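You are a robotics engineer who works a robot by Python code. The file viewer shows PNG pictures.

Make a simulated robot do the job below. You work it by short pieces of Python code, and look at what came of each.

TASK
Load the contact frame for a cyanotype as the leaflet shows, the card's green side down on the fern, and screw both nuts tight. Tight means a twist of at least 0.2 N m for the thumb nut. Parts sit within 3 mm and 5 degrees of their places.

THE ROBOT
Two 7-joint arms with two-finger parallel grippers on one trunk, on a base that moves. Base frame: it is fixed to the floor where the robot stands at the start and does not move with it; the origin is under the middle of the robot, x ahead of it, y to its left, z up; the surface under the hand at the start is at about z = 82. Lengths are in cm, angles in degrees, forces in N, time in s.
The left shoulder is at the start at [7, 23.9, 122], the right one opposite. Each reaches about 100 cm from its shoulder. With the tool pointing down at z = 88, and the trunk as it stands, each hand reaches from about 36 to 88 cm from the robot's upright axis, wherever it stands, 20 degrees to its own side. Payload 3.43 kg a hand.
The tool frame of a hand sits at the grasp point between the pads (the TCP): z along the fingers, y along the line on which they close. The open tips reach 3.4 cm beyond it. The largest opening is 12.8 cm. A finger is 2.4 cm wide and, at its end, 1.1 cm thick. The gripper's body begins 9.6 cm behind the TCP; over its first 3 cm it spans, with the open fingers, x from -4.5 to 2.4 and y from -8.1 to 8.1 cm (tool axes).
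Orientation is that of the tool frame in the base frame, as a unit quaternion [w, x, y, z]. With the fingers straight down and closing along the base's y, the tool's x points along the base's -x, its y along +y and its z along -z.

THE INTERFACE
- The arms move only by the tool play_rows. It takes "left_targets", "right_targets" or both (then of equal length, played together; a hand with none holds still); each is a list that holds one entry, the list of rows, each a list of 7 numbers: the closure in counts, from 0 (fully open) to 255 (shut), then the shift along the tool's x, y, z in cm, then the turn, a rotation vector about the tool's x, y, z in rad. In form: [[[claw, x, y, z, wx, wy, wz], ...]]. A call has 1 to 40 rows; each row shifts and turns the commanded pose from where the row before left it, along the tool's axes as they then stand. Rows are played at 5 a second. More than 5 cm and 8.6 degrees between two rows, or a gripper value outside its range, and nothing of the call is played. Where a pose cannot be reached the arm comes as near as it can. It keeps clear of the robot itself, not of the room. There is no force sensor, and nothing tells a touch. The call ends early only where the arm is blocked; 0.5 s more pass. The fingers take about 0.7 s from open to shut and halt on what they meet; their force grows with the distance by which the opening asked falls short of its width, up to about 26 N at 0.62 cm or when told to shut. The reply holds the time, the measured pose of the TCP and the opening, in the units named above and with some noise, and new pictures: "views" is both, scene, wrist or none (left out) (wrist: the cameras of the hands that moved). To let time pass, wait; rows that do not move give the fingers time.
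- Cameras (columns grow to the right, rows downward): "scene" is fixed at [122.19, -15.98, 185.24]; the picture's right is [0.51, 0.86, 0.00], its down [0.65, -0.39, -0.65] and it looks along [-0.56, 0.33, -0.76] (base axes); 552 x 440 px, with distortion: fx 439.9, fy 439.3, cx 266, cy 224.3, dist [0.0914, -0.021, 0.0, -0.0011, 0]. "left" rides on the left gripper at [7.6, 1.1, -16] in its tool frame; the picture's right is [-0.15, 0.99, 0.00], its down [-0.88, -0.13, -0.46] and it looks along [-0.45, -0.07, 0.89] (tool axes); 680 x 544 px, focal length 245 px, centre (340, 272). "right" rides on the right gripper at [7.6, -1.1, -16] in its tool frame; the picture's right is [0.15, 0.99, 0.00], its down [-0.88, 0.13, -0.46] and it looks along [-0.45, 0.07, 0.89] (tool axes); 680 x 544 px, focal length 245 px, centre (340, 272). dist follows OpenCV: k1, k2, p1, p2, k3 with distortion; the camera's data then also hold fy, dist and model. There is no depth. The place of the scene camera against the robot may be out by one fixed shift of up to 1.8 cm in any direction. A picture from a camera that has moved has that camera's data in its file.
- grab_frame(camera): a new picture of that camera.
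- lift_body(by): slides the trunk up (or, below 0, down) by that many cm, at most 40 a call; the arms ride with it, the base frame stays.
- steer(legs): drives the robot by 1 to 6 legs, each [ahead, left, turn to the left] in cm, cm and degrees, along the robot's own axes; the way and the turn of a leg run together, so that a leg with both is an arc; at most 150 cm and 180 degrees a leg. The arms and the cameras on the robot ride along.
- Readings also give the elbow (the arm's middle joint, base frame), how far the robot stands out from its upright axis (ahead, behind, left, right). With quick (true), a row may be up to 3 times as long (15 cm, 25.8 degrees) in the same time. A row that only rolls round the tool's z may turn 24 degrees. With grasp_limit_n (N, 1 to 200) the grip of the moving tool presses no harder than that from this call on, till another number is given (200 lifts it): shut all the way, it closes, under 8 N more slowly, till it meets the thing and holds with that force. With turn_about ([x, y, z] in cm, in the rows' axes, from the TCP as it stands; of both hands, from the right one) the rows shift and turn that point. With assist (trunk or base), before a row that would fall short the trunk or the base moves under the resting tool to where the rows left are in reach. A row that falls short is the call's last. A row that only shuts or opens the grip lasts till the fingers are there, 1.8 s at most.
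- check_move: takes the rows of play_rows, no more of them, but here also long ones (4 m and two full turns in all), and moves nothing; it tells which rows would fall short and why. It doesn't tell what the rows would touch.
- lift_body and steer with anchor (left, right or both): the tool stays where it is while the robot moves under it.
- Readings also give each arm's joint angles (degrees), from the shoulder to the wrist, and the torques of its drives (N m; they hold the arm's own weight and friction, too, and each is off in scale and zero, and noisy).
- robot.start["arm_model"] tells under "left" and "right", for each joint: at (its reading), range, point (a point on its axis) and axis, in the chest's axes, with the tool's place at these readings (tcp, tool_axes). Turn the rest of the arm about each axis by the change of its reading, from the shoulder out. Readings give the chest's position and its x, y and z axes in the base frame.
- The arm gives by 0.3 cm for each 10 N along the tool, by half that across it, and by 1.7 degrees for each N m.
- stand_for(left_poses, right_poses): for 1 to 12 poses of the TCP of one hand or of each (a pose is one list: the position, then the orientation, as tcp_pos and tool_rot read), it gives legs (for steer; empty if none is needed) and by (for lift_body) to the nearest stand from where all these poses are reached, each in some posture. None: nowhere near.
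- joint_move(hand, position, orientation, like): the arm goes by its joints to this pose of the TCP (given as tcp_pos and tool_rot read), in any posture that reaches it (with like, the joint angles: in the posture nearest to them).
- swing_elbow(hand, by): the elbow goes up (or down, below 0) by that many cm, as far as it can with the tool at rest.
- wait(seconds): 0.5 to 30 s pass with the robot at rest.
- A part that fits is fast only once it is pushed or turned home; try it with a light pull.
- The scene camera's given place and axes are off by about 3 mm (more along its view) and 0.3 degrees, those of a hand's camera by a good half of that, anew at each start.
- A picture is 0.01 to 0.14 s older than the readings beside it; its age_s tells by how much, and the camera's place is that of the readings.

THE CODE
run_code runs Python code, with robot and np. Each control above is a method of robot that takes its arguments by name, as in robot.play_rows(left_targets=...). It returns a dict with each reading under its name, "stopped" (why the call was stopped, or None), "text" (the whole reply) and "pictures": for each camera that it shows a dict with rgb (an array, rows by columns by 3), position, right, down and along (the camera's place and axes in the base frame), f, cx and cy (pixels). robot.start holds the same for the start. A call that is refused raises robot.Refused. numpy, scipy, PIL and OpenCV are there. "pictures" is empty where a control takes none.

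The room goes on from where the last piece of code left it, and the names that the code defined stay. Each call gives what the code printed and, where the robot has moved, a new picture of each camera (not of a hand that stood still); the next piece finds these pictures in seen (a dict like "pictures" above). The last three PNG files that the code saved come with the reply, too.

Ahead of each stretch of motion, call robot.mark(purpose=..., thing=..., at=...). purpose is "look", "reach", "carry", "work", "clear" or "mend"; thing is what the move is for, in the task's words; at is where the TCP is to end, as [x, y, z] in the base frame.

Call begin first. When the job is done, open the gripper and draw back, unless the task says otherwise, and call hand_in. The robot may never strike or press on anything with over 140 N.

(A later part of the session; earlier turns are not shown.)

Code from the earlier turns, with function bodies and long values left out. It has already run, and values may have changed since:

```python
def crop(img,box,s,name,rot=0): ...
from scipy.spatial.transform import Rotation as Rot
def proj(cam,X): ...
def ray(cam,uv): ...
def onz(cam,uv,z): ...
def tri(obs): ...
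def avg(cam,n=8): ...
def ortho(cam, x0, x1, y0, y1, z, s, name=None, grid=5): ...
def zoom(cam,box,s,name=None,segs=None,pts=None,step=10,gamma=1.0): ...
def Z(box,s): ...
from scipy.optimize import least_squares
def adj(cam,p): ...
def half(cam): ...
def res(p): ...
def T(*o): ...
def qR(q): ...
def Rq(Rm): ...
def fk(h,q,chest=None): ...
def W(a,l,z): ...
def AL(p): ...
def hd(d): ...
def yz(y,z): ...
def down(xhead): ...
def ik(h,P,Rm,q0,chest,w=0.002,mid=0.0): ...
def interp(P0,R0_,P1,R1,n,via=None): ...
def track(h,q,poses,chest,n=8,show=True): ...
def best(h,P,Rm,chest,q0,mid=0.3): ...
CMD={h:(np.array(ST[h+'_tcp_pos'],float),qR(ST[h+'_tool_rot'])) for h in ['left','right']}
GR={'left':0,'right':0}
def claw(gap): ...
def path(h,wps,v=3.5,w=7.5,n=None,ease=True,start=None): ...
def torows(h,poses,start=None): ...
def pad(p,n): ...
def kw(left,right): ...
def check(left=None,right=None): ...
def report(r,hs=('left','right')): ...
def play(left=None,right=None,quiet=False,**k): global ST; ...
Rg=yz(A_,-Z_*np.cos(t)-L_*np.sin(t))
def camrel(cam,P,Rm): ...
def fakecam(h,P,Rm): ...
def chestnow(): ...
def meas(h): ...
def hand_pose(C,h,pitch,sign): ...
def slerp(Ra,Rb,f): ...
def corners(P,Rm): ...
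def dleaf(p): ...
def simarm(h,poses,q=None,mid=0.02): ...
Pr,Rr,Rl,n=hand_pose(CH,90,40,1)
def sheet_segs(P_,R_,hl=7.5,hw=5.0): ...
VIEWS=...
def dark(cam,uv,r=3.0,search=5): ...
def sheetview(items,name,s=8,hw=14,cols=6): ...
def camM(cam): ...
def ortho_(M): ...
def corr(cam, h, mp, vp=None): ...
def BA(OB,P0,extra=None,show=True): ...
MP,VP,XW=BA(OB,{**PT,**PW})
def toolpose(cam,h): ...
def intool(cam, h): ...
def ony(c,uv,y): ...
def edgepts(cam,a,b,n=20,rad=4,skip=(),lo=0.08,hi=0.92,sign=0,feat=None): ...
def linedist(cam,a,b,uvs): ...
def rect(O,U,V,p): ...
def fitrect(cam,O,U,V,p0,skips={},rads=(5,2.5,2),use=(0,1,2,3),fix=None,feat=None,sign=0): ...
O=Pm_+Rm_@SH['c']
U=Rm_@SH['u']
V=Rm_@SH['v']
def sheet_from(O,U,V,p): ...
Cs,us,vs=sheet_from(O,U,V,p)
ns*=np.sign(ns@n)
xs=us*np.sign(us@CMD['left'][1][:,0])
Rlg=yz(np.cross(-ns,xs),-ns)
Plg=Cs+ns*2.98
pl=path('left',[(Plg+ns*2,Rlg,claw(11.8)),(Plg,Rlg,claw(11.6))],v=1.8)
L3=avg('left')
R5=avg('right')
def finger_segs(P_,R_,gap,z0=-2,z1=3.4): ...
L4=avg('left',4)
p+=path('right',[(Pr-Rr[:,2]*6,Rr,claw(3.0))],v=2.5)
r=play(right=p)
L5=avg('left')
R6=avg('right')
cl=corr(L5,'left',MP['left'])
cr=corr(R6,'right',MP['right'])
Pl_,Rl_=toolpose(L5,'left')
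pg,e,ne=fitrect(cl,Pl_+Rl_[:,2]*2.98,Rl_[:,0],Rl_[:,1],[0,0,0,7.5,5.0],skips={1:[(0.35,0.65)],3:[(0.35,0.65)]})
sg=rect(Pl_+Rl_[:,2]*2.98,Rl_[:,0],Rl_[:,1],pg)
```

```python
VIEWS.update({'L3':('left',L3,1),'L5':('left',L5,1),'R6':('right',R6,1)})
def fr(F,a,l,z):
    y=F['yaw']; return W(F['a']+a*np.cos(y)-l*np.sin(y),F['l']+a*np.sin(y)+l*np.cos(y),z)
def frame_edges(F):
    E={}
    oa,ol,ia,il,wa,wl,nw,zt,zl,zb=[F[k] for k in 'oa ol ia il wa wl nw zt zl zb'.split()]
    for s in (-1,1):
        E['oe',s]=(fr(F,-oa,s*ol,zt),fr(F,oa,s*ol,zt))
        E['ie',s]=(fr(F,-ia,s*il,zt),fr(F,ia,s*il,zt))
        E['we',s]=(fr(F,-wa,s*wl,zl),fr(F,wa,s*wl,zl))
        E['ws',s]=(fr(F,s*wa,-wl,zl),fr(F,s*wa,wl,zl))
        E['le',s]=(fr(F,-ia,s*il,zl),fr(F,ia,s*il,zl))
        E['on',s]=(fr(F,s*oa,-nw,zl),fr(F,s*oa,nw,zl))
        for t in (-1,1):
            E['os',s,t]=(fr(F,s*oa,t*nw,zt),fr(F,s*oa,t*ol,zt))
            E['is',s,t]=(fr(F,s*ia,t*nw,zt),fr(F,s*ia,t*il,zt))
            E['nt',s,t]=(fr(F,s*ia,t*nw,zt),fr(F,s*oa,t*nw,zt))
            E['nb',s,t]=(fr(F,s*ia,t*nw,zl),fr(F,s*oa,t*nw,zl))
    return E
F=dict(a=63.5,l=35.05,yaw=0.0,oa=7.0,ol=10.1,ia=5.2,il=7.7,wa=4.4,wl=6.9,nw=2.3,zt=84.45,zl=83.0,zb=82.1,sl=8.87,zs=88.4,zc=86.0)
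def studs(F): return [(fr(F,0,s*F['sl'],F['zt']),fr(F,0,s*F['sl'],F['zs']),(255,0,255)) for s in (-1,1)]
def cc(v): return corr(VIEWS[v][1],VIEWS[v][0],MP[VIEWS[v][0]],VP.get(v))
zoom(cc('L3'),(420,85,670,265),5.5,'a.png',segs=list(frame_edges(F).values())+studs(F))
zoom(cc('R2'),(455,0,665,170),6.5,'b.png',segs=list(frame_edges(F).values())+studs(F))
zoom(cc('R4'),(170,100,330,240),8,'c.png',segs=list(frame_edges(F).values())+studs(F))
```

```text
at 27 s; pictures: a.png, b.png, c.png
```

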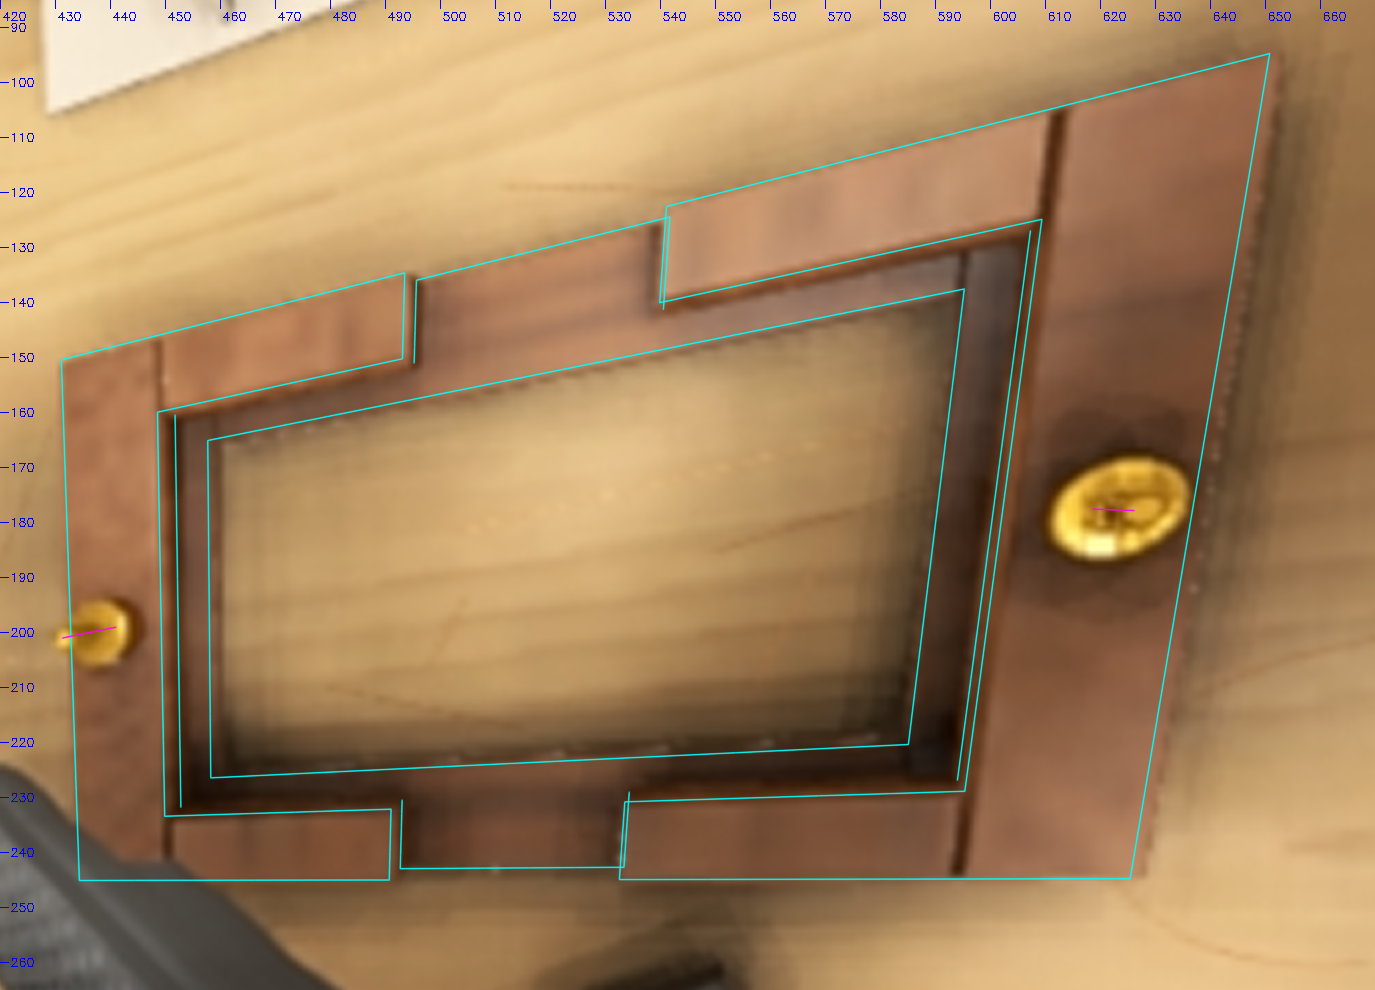

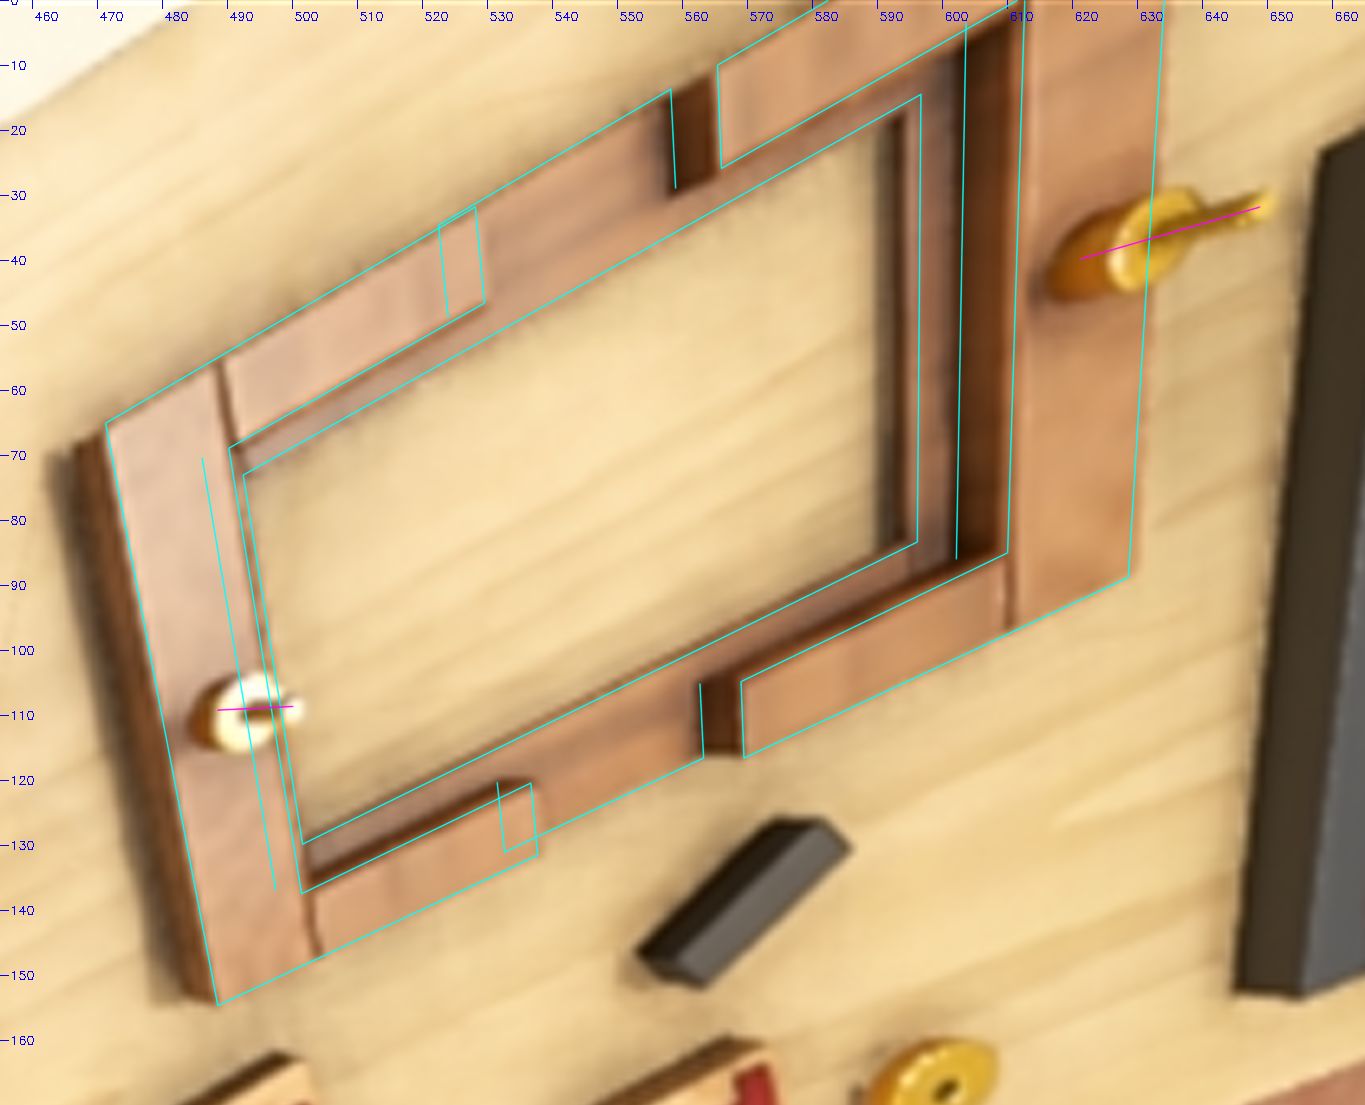

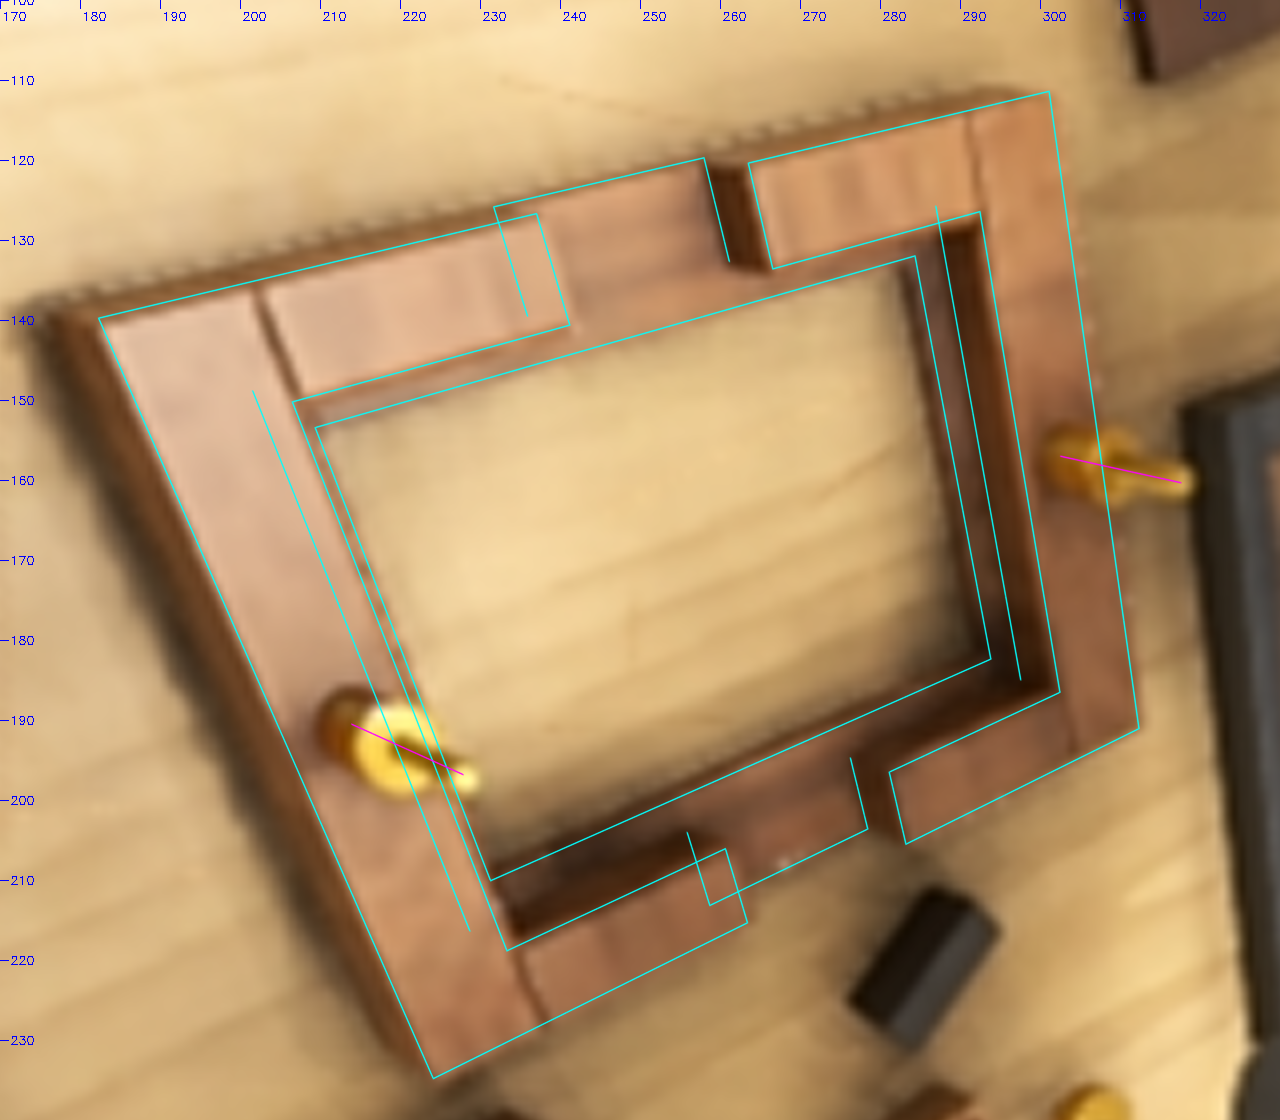

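```python
Rf=down(108.6)
robot.mark(purpose='carry',thing='glass',at=W(63.5,35.1,86.2).round(1).tolist())
P0l,R0l=CMD['left']
pl=path('left',[(W(64.5,33.5,103),slerp(R0l,Rf,0.62)),(W(63.5,35.1,96.5),Rf),(W(63.5,35.1,92.8),Rf)],v=3,w=7)
pr=path('right',[(W(72,-2,112),slerp(Rg,Rr,0.4)),(W(79,-9.5,105),Rg),(W(79.75,-11.9,99.5),Rg,claw(3.5))])
N=max(len(pl),len(pr)); print(len(pl),len(pr))
print(simarm('right',pr),simarm('left',pl))
check(left=pl,right=pr)
```

```text
16 15
(array([  92.24028846,   19.79632176, -107.09284923,   69.52597146,
        -92.15660661,   86.85372451,  -40.32623218]), array([ 55.52315828, -27.980524  , 130.28787303]), np.float64(20.610965227630757), np.float64(0.00013527123593784745)) (array([ 72.90912488,  49.54444476, -87.31503489, 107.68333267,
        76.2655171 , -83.46919537, -31.06276451]), array([ 43.57297261,  62.0338868 , 120.9888719 ]), np.float64(50.20625939438015), np.float64(7.996336252273649e-05))
every row is in reach
at 27 s; pictures: scene
```

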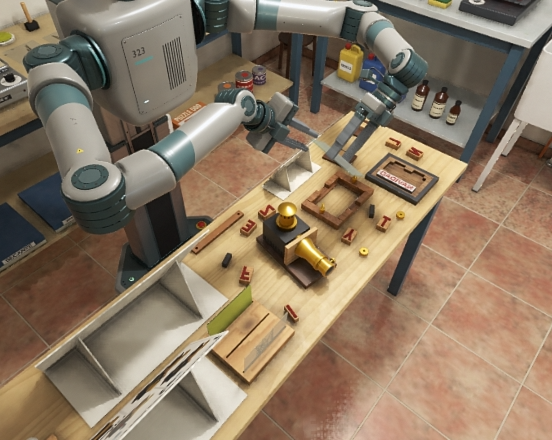

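```python
r=play(left=pl,right=pr)
L6=avg('left'); R7=avg('right'); VIEWS.update({'L6':('left',L6,1),'R7':('right',R7,1)})
cl=cc('L6'); Pl_,Rl_=toolpose(L6,'left')
sg=[(a,b,(255,255,0)) for a,b in rect(Pl_+Rl_[:,2]*2.98,Rl_[:,0],Rl_[:,1],pg)]
zoom(cl,(230,100,440,340),5.5,'a.png',segs=list(frame_edges(F).values())+studs(F)+sg)
zoom(cl,(230,100,440,340),5.5,'b.png')
```

```text
t 31.1 stopped None chest z 130.14
left AL [63.49 34.94 92.68] err [-0.01 -0.16 -0.12] [ 0.07 -0.09  0.11] gap 9.96 q [70.9, 49.4, -85.0, 108.7, 74.8, -84.9, -30.2] elbow [ 43.  62. 120.] 
   tq [20.89, 4.14, 8.43, 1.8, 0.05, 0.1, -0.05]
right AL [ 79.57 -12.06  99.52] err [-0.18 -0.16  0.02] [-0.18 -0.12  0.22] gap 3.52 q [91.9, 20.9, -106.5, 71.5, -93.3, 86.9, -39.3] elbow [ 55. -29. 131.] 
   tq [29.14, -0.14, 7.73, -1.13, -0.2, 0.29, -0.07]
at 31 s; pictures: scene, right, left, a.png, b.png
```

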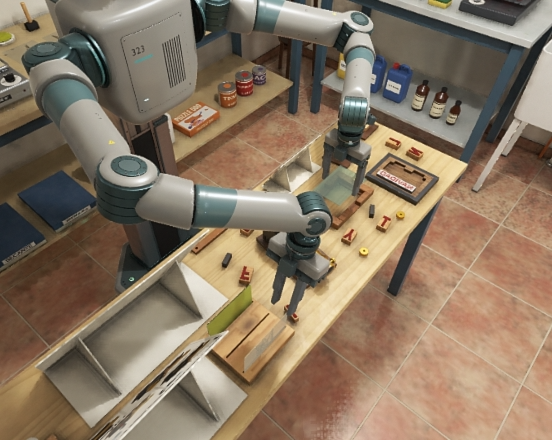

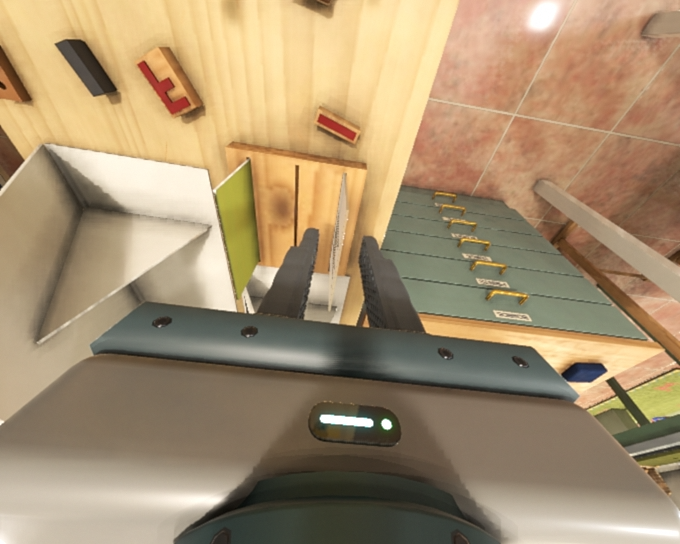

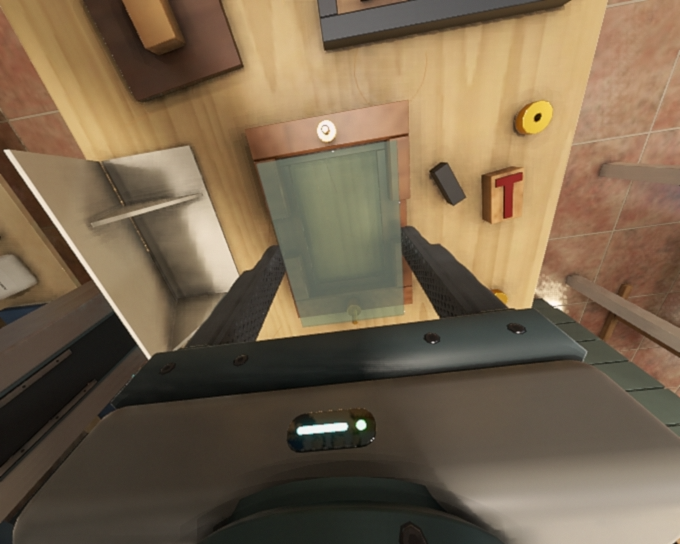

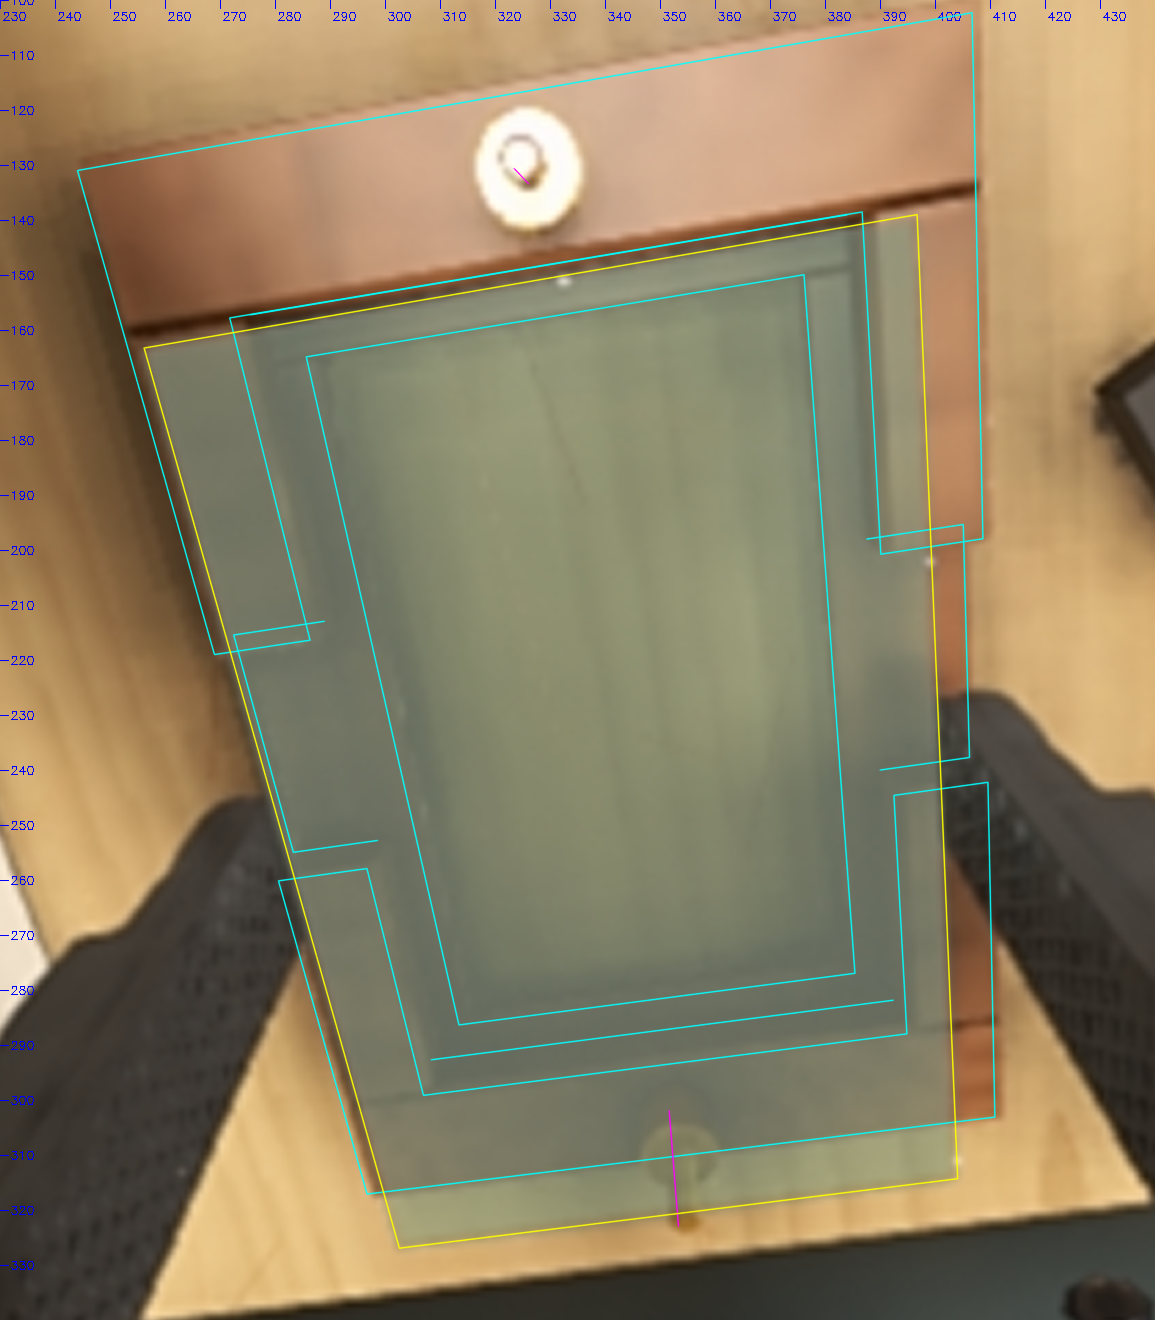

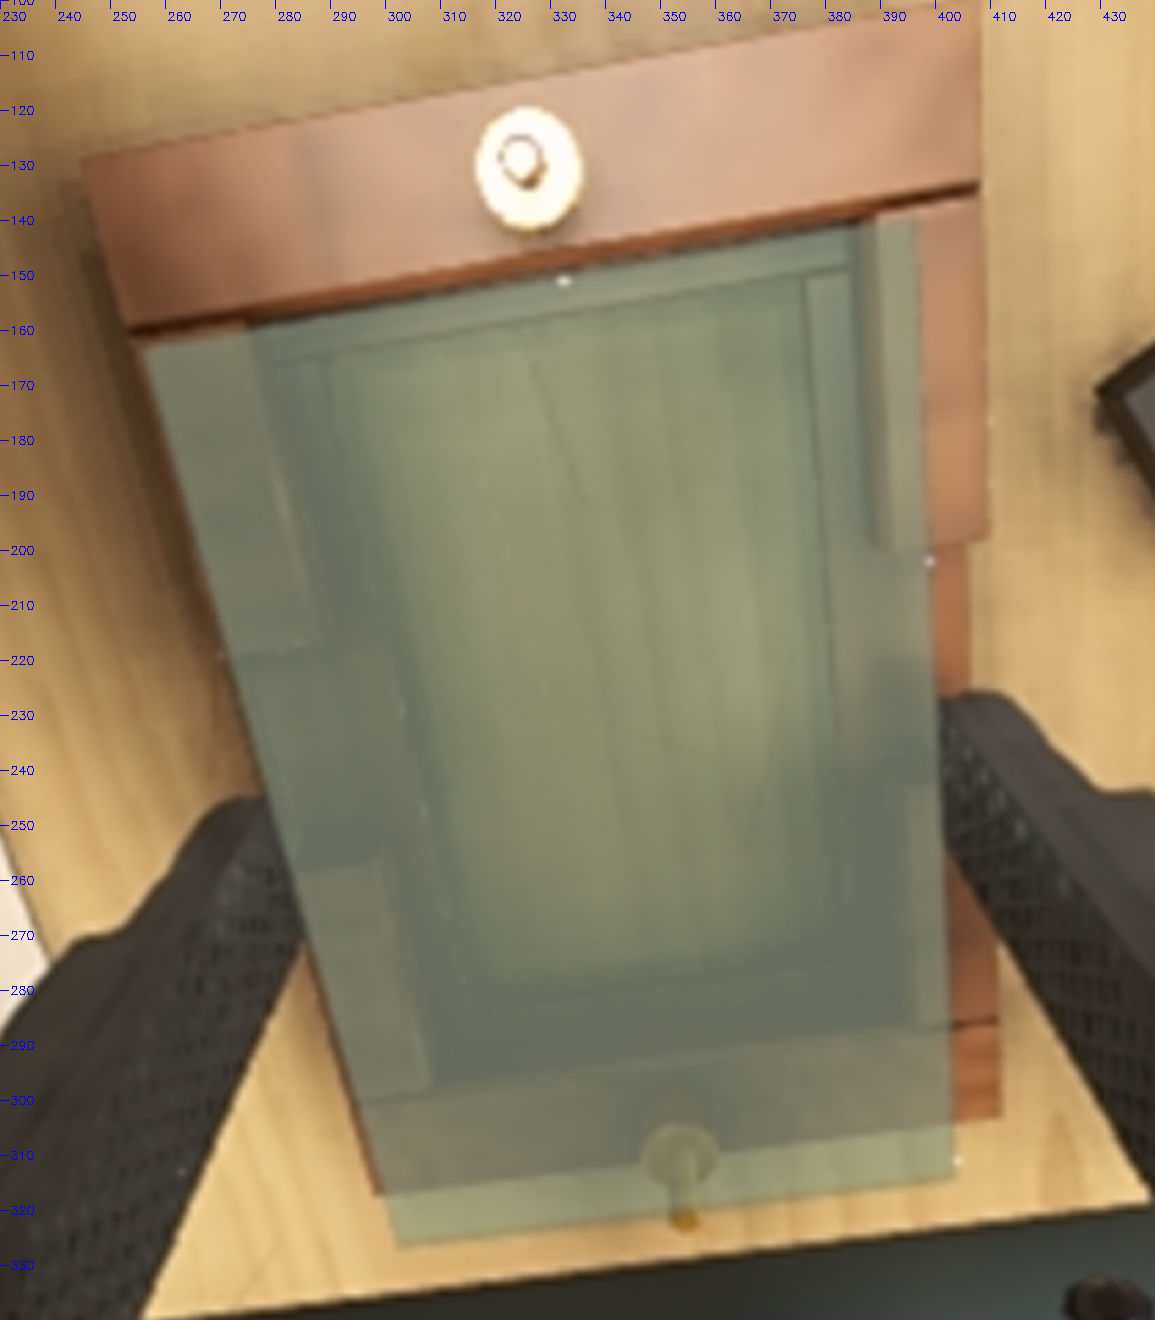

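```python
def fit_frame(cam,F,edges,free=('a','l','yaw'),rads=(3,2,1.5),verbose=True):
    F=dict(F)
    for rad in rads:
        FE=frame_edges(F); E={k:edgepts(cam,*FE[k],rad=rad,skip=sk,n=16) for k,sk in edges.items()}
        def f(q):
            G=dict(F); G.update(zip(free,q)); FE=frame_edges(G)
            return np.concatenate([linedist(cam,*FE[k],E[k]) for k in E if len(E[k])])
        s=least_squares(f,[F[k] for k in free],loss='cauchy',f_scale=0.4); F.update(zip(free,s.x))
    FE=frame_edges(F)
    if verbose: print({k:round(F[k],3) for k in free},'yawdeg',round(np.degrees(F['yaw']),2),{k:(len(E[k]),round(float(np.median(linedist(cam,*FE[k],E[k]))),2)) for k in E if len(E[k])})
    return F
def fit_held(cam,Pl_,Rl_,zg,p0,**k):
    p,e,ne=fitrect(cam,Pl_+Rl_[:,2]*zg,Rl_[:,0],Rl_[:,1],p0,skips={1:[(0.35,0.65)],3:[(0.35,0.65)]},**k)
    c,u,v=sheet_from(Pl_+Rl_[:,2]*zg,Rl_[:,0],Rl_[:,1],p); ua=AL(u)
    print('held',p.round(3),round(e,2),ne,'centre',AL(c).round(3),'yawdeg',round(np.degrees(np.arctan2(-ua[0],ua[1])),2)); return p,c,u
ed={('oe',1):(),('oe',-1):[(0.4,0.62)],('os',1,1):(),('os',1,-1):[(0,0.45)],('os',-1,1):()}
F6=fit_frame(cl,F,ed,free=('a','l','yaw','oa','ol'))
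pg6,cg,ug=fit_held(cl,Pl_,Rl_,3.1,[pg[0],pg[1],pg[2],7.5,5.0],rads=(2.5,2,1.5))
_=fit_held(corr(L5,'left',MP['left']),*toolpose(L5,'left'),3.1,[pg[0],pg[1],pg[2],7.5,5.0],rads=(2.5,2,1.5))
sg=[(a,b,(255,255,0)) for a,b in rect(Pl_+Rl_[:,2]*3.1,Rl_[:,0],Rl_[:,1],pg6)]
zoom(cl,(230,90,440,340),5.5,'a.png',segs=list(frame_edges(F6).values())+studs(F6)+sg)
```

```text
{'a': np.float64(63.69), 'l': np.float64(35.068), 'yaw': np.float64(0.002), 'oa': np.float64(6.958), 'ol': np.float64(10.209)} yawdeg 0.13 {('oe', 1): (16, -0.02), ('oe', -1): (12, 0.0), ('os', 1, 1): (16, 0.02), ('os', 1, -1): (8, 0.09), ('os', -1, 1): (12, 0.03)}
held [ 3.100e-02  6.700e-02 -3.000e-03  7.525e+00  5.004e+00] 0.1 {0: 18, 1: 13, 2: 19, 3: 14} centre [63.455 35.042 89.811] yawdeg 0.18
held [ 6.900e-02  1.090e-01 -6.000e-03  7.498e+00  4.984e+00] 0.18 {0: 19, 1: 12, 2: 18, 3: 14} centre [ 66.051  25.878 108.183] yawdeg 83.23
at 31 s; pictures: a.png
```

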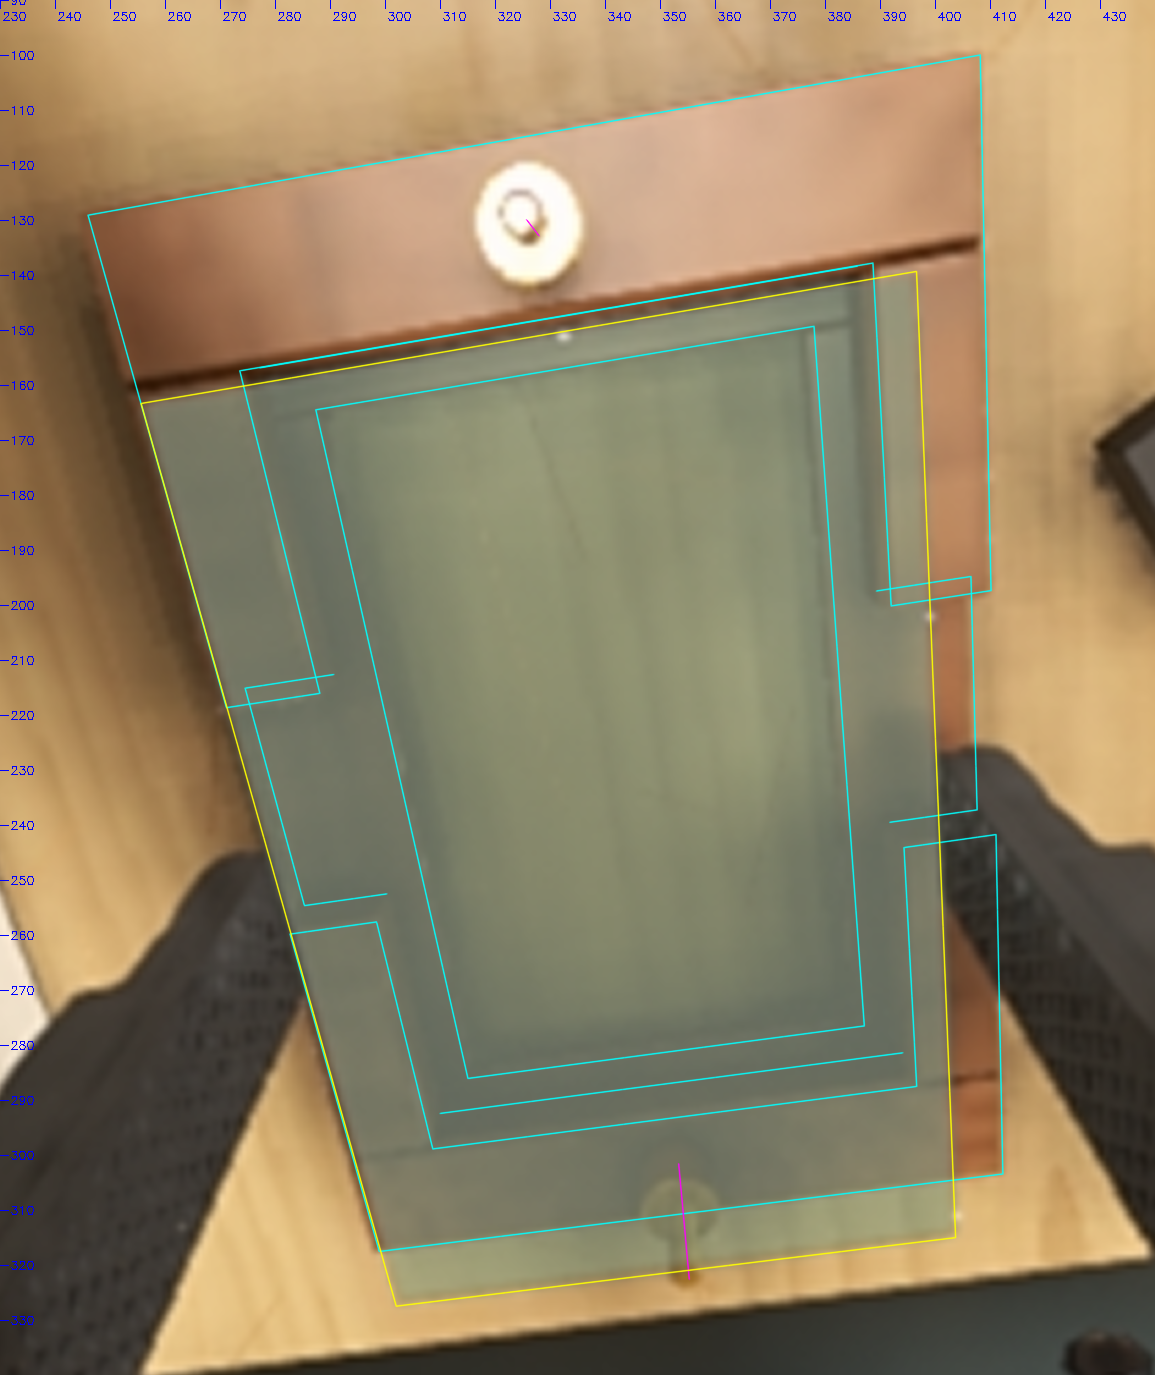

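```python
def now(h):
    c=robot.grab_frame(camera=h)['pictures'][h]; return toolpose(c,h)
def show_now(h):
    P_,R_=now(h); print(h,'now',AL(P_).round(2),'err',AL(P_-CMD[h][0]).round(2),AL(np.degrees(Rot.from_matrix(R_@CMD[h][1].T).as_rotvec())).round(2))
show_now('left')
pl=path('left',[(W(63.67,35.15,88.2),Rf)],v=1.8)
r=play(left=pl); show_now('left')
L7=avg('left'); VIEWS['L7']=('left',L7,1)
cl=cc('L7'); Pl_,Rl_=toolpose(L7,'left')
F.update(a=63.63,l=35.1,yaw=0.002,oa=7.0,ol=10.2,ia=5.12,il=7.65,wa=4.33,wl=6.83,sl=8.9,zl=82.95)
ed={('oe',1):(),('oe',-1):[(0.4,0.62)],('os',1,1):(),('os',-1,1):()}
F7=fit_frame(cl,F,ed,free=('a','l','yaw','oa','ol'))
pg7,cg,ug=fit_held(cl,Pl_,Rl_,3.1,pg6,rads=(1.5,1.2))
sg=[(a,b,(255,255,0)) for a,b in rect(Pl_+Rl_[:,2]*3.1,Rl_[:,0],Rl_[:,1],pg6)]
zoom(cl,(215,85,445,350),5.3,'a.png',segs=list(frame_edges(F7).values())+studs(F7)+sg)
zoom(cl,(215,85,445,350),5.3,'b.png',gamma=0.8)
```

```text
left now [63.39 35.   92.91] err [-0.11 -0.1   0.11] [ 0.19  0.05 -0.01]
t 32.4 stopped None chest z 130.14
left AL [63.66 35.01 88.24] err [-0.01 -0.14  0.04] [ 0.07 -0.09  0.11] gap 9.96 q [67.0, 48.2, -86.2, 105.4, 71.3, -81.2, -31.5] elbow [ 43.  62. 118.] 
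   tq [20.91, 4.52, 8.17, 2.24, -0.12, 0.2, 0.0]
left now [63.6  35.04 88.25] err [-0.07 -0.11  0.05] [0.21 0.06 0.07]
{'a': np.float64(63.671), 'l': np.float64(35.637), 'yaw': np.float64(0.004), 'oa': np.float64(7.019), 'ol': np.float64(9.589)} yawdeg 0.25 {('oe', 1): (13, 0.01), ('oe', -1): (12, 0.01), ('os', 1, 1): (16, 0.01), ('os', -1, 1): (15, 0.04)}
held [ 3.600e-02  7.700e-02 -5.000e-03  7.504e+00  5.002e+00] 0.08 {0: 20, 1: 14, 2: 20, 3: 10} centre [63.673 35.087 85.149] yawdeg 0.34
at 32 s; pictures: scene, left, a.png, b.png
```

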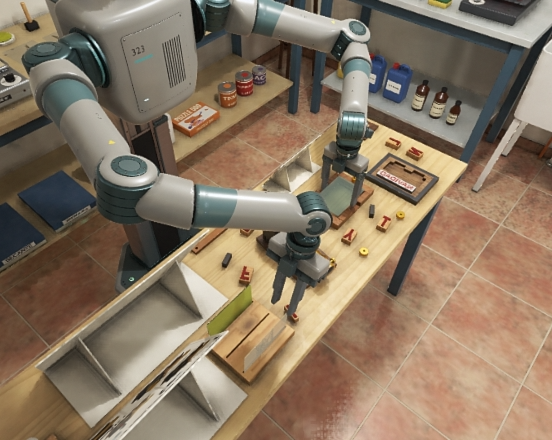

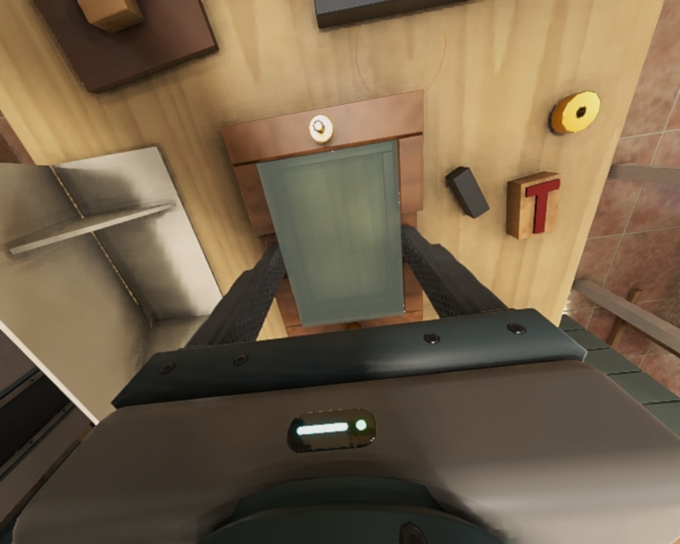

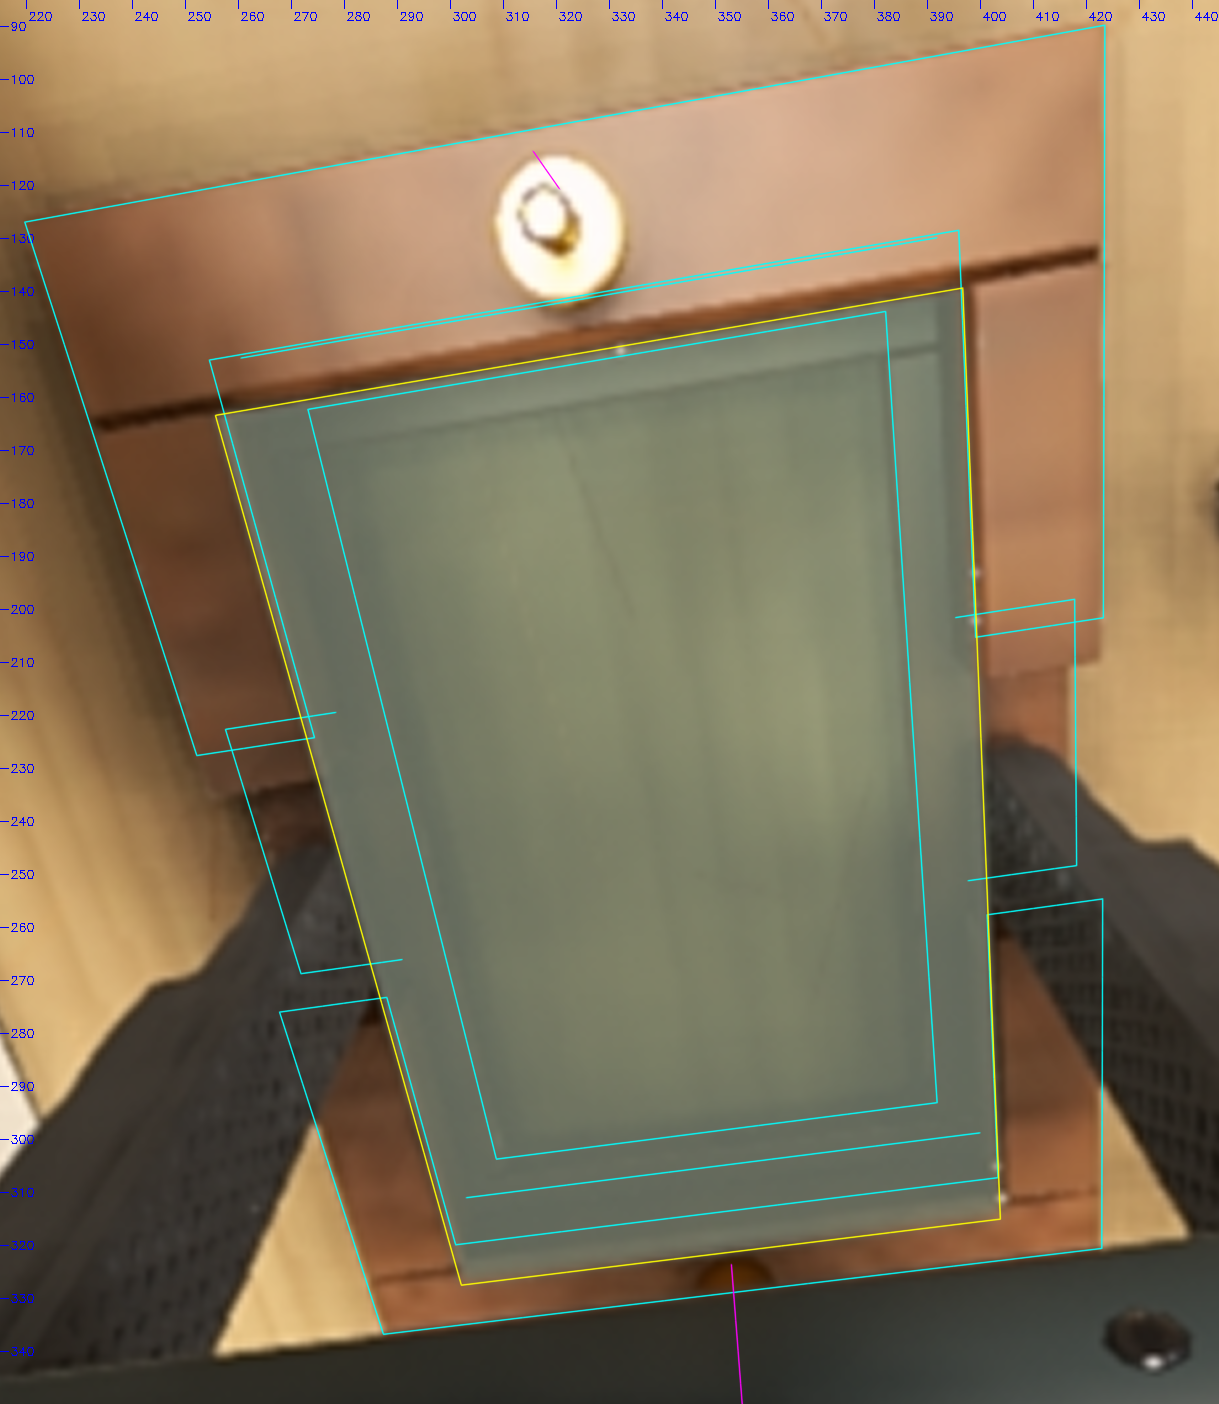

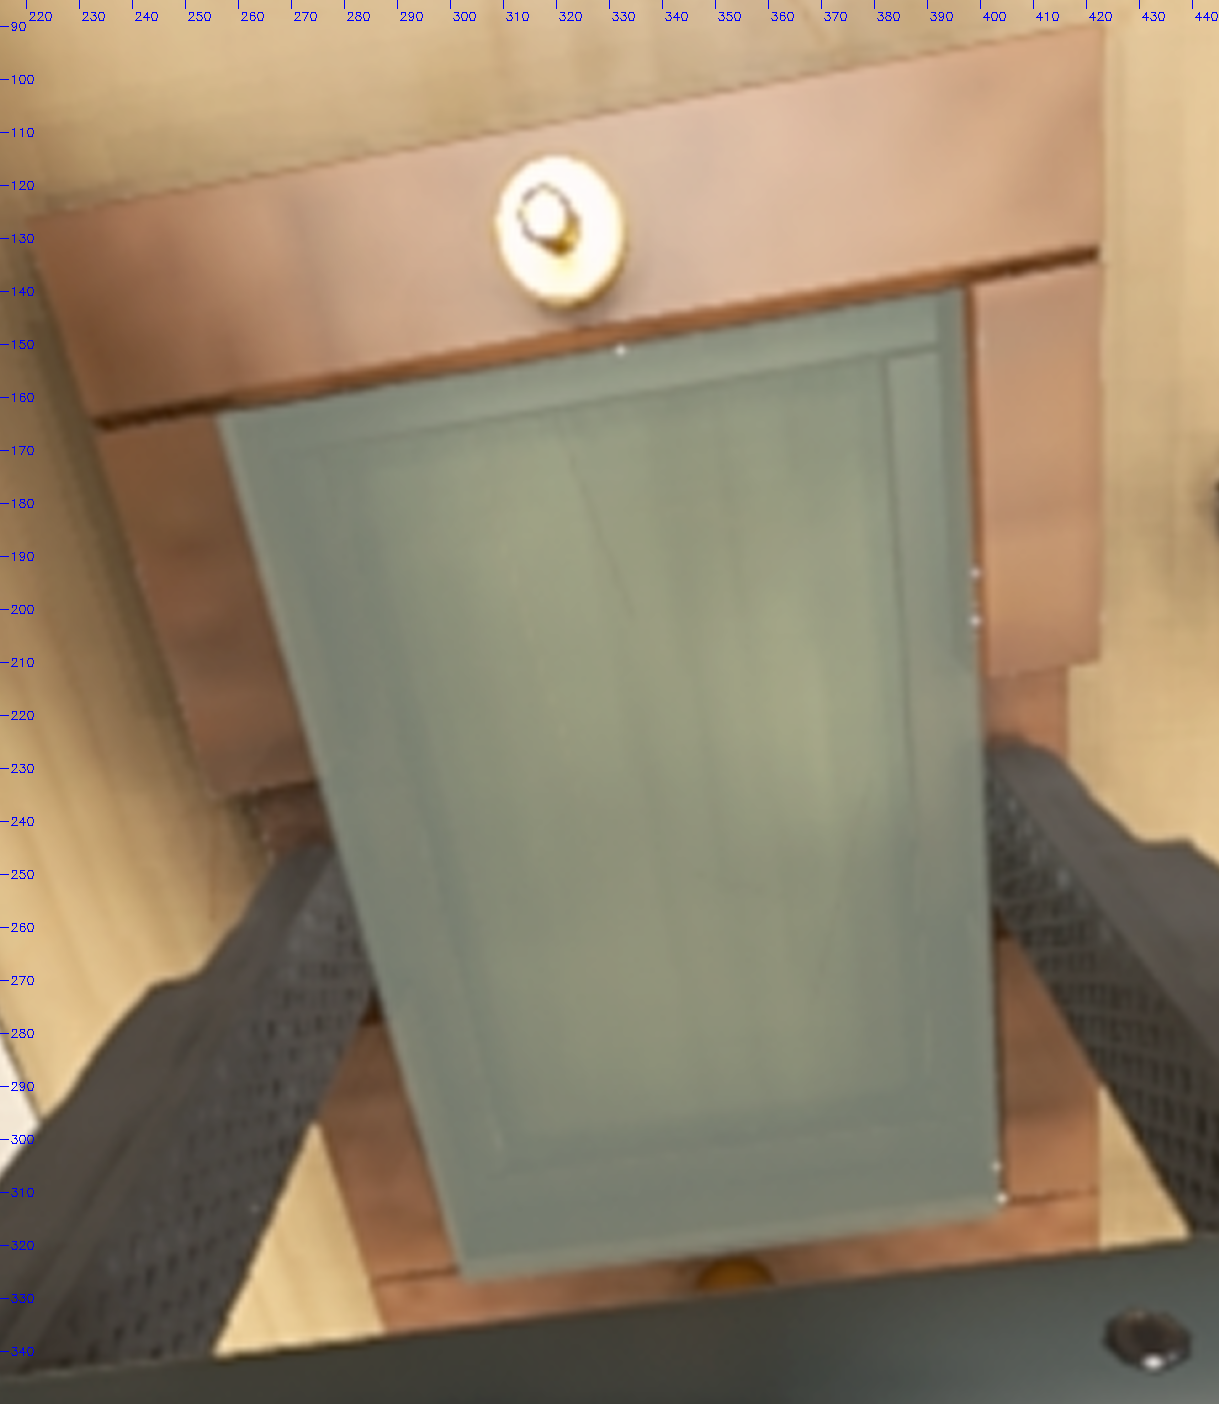

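```python
zq=Z((215,85),5.3)
J=[AL(onz(cl,zq(*uv),84.35)) for uv in [(105,425),(1090,254),(380,1281),(1090,1193)]]
print(np.round(J,2),np.mean(J,0))
dl=np.mean(J,0)[1]-AL(cg)[1]; print(dl)
if abs(dl)<0.15:
    pl=path('left',[(W(63.67,35.15+dl,86.35),Rf)],v=0.6)
    r=play(left=pl); show_now('left')
    L8=avg('left'); VIEWS['L8']=('left',L8,1)
    cl=cc('L8'); Pl_,Rl_=toolpose(L8,'left')
    _=fit_held(cl,Pl_,Rl_,3.1,pg7,rads=(1.5,1.2))
    zoom(cl,(205,75,445,350),5.1,'b.png',gamma=0.8)
```

```text
[[56.79 42.68 84.35]
 [70.51 42.77 84.35]
 [56.92 27.24 84.35]
 [70.54 27.32 84.35]] [63.69026194 35.0025934  84.35      ]
-0.08490276106047645
t 33.8 stopped None chest z 130.14
left AL [63.8  34.95 86.36] err [ 0.13 -0.12  0.01] [ 0.07 -0.09  0.11] gap 9.96 q [65.4, 47.6, -86.7, 103.9, 69.9, -79.7, -31.9] elbow [ 43.  61. 117.] 
   tq [20.91, 4.64, 7.96, 2.24, -0.13, 0.21, -0.05]
left now [63.69 34.99 86.34] err [ 0.02 -0.07 -0.01] [0.23 0.03 0.07]
held [ 2.700e-02  8.200e-02 -6.000e-03  7.529e+00  5.010e+00] 0.05 {0: 20, 1: 14, 2: 20, 3: 14} centre [63.766 35.03  83.245] yawdeg 0.39
at 34 s; pictures: scene, left, b.png
```

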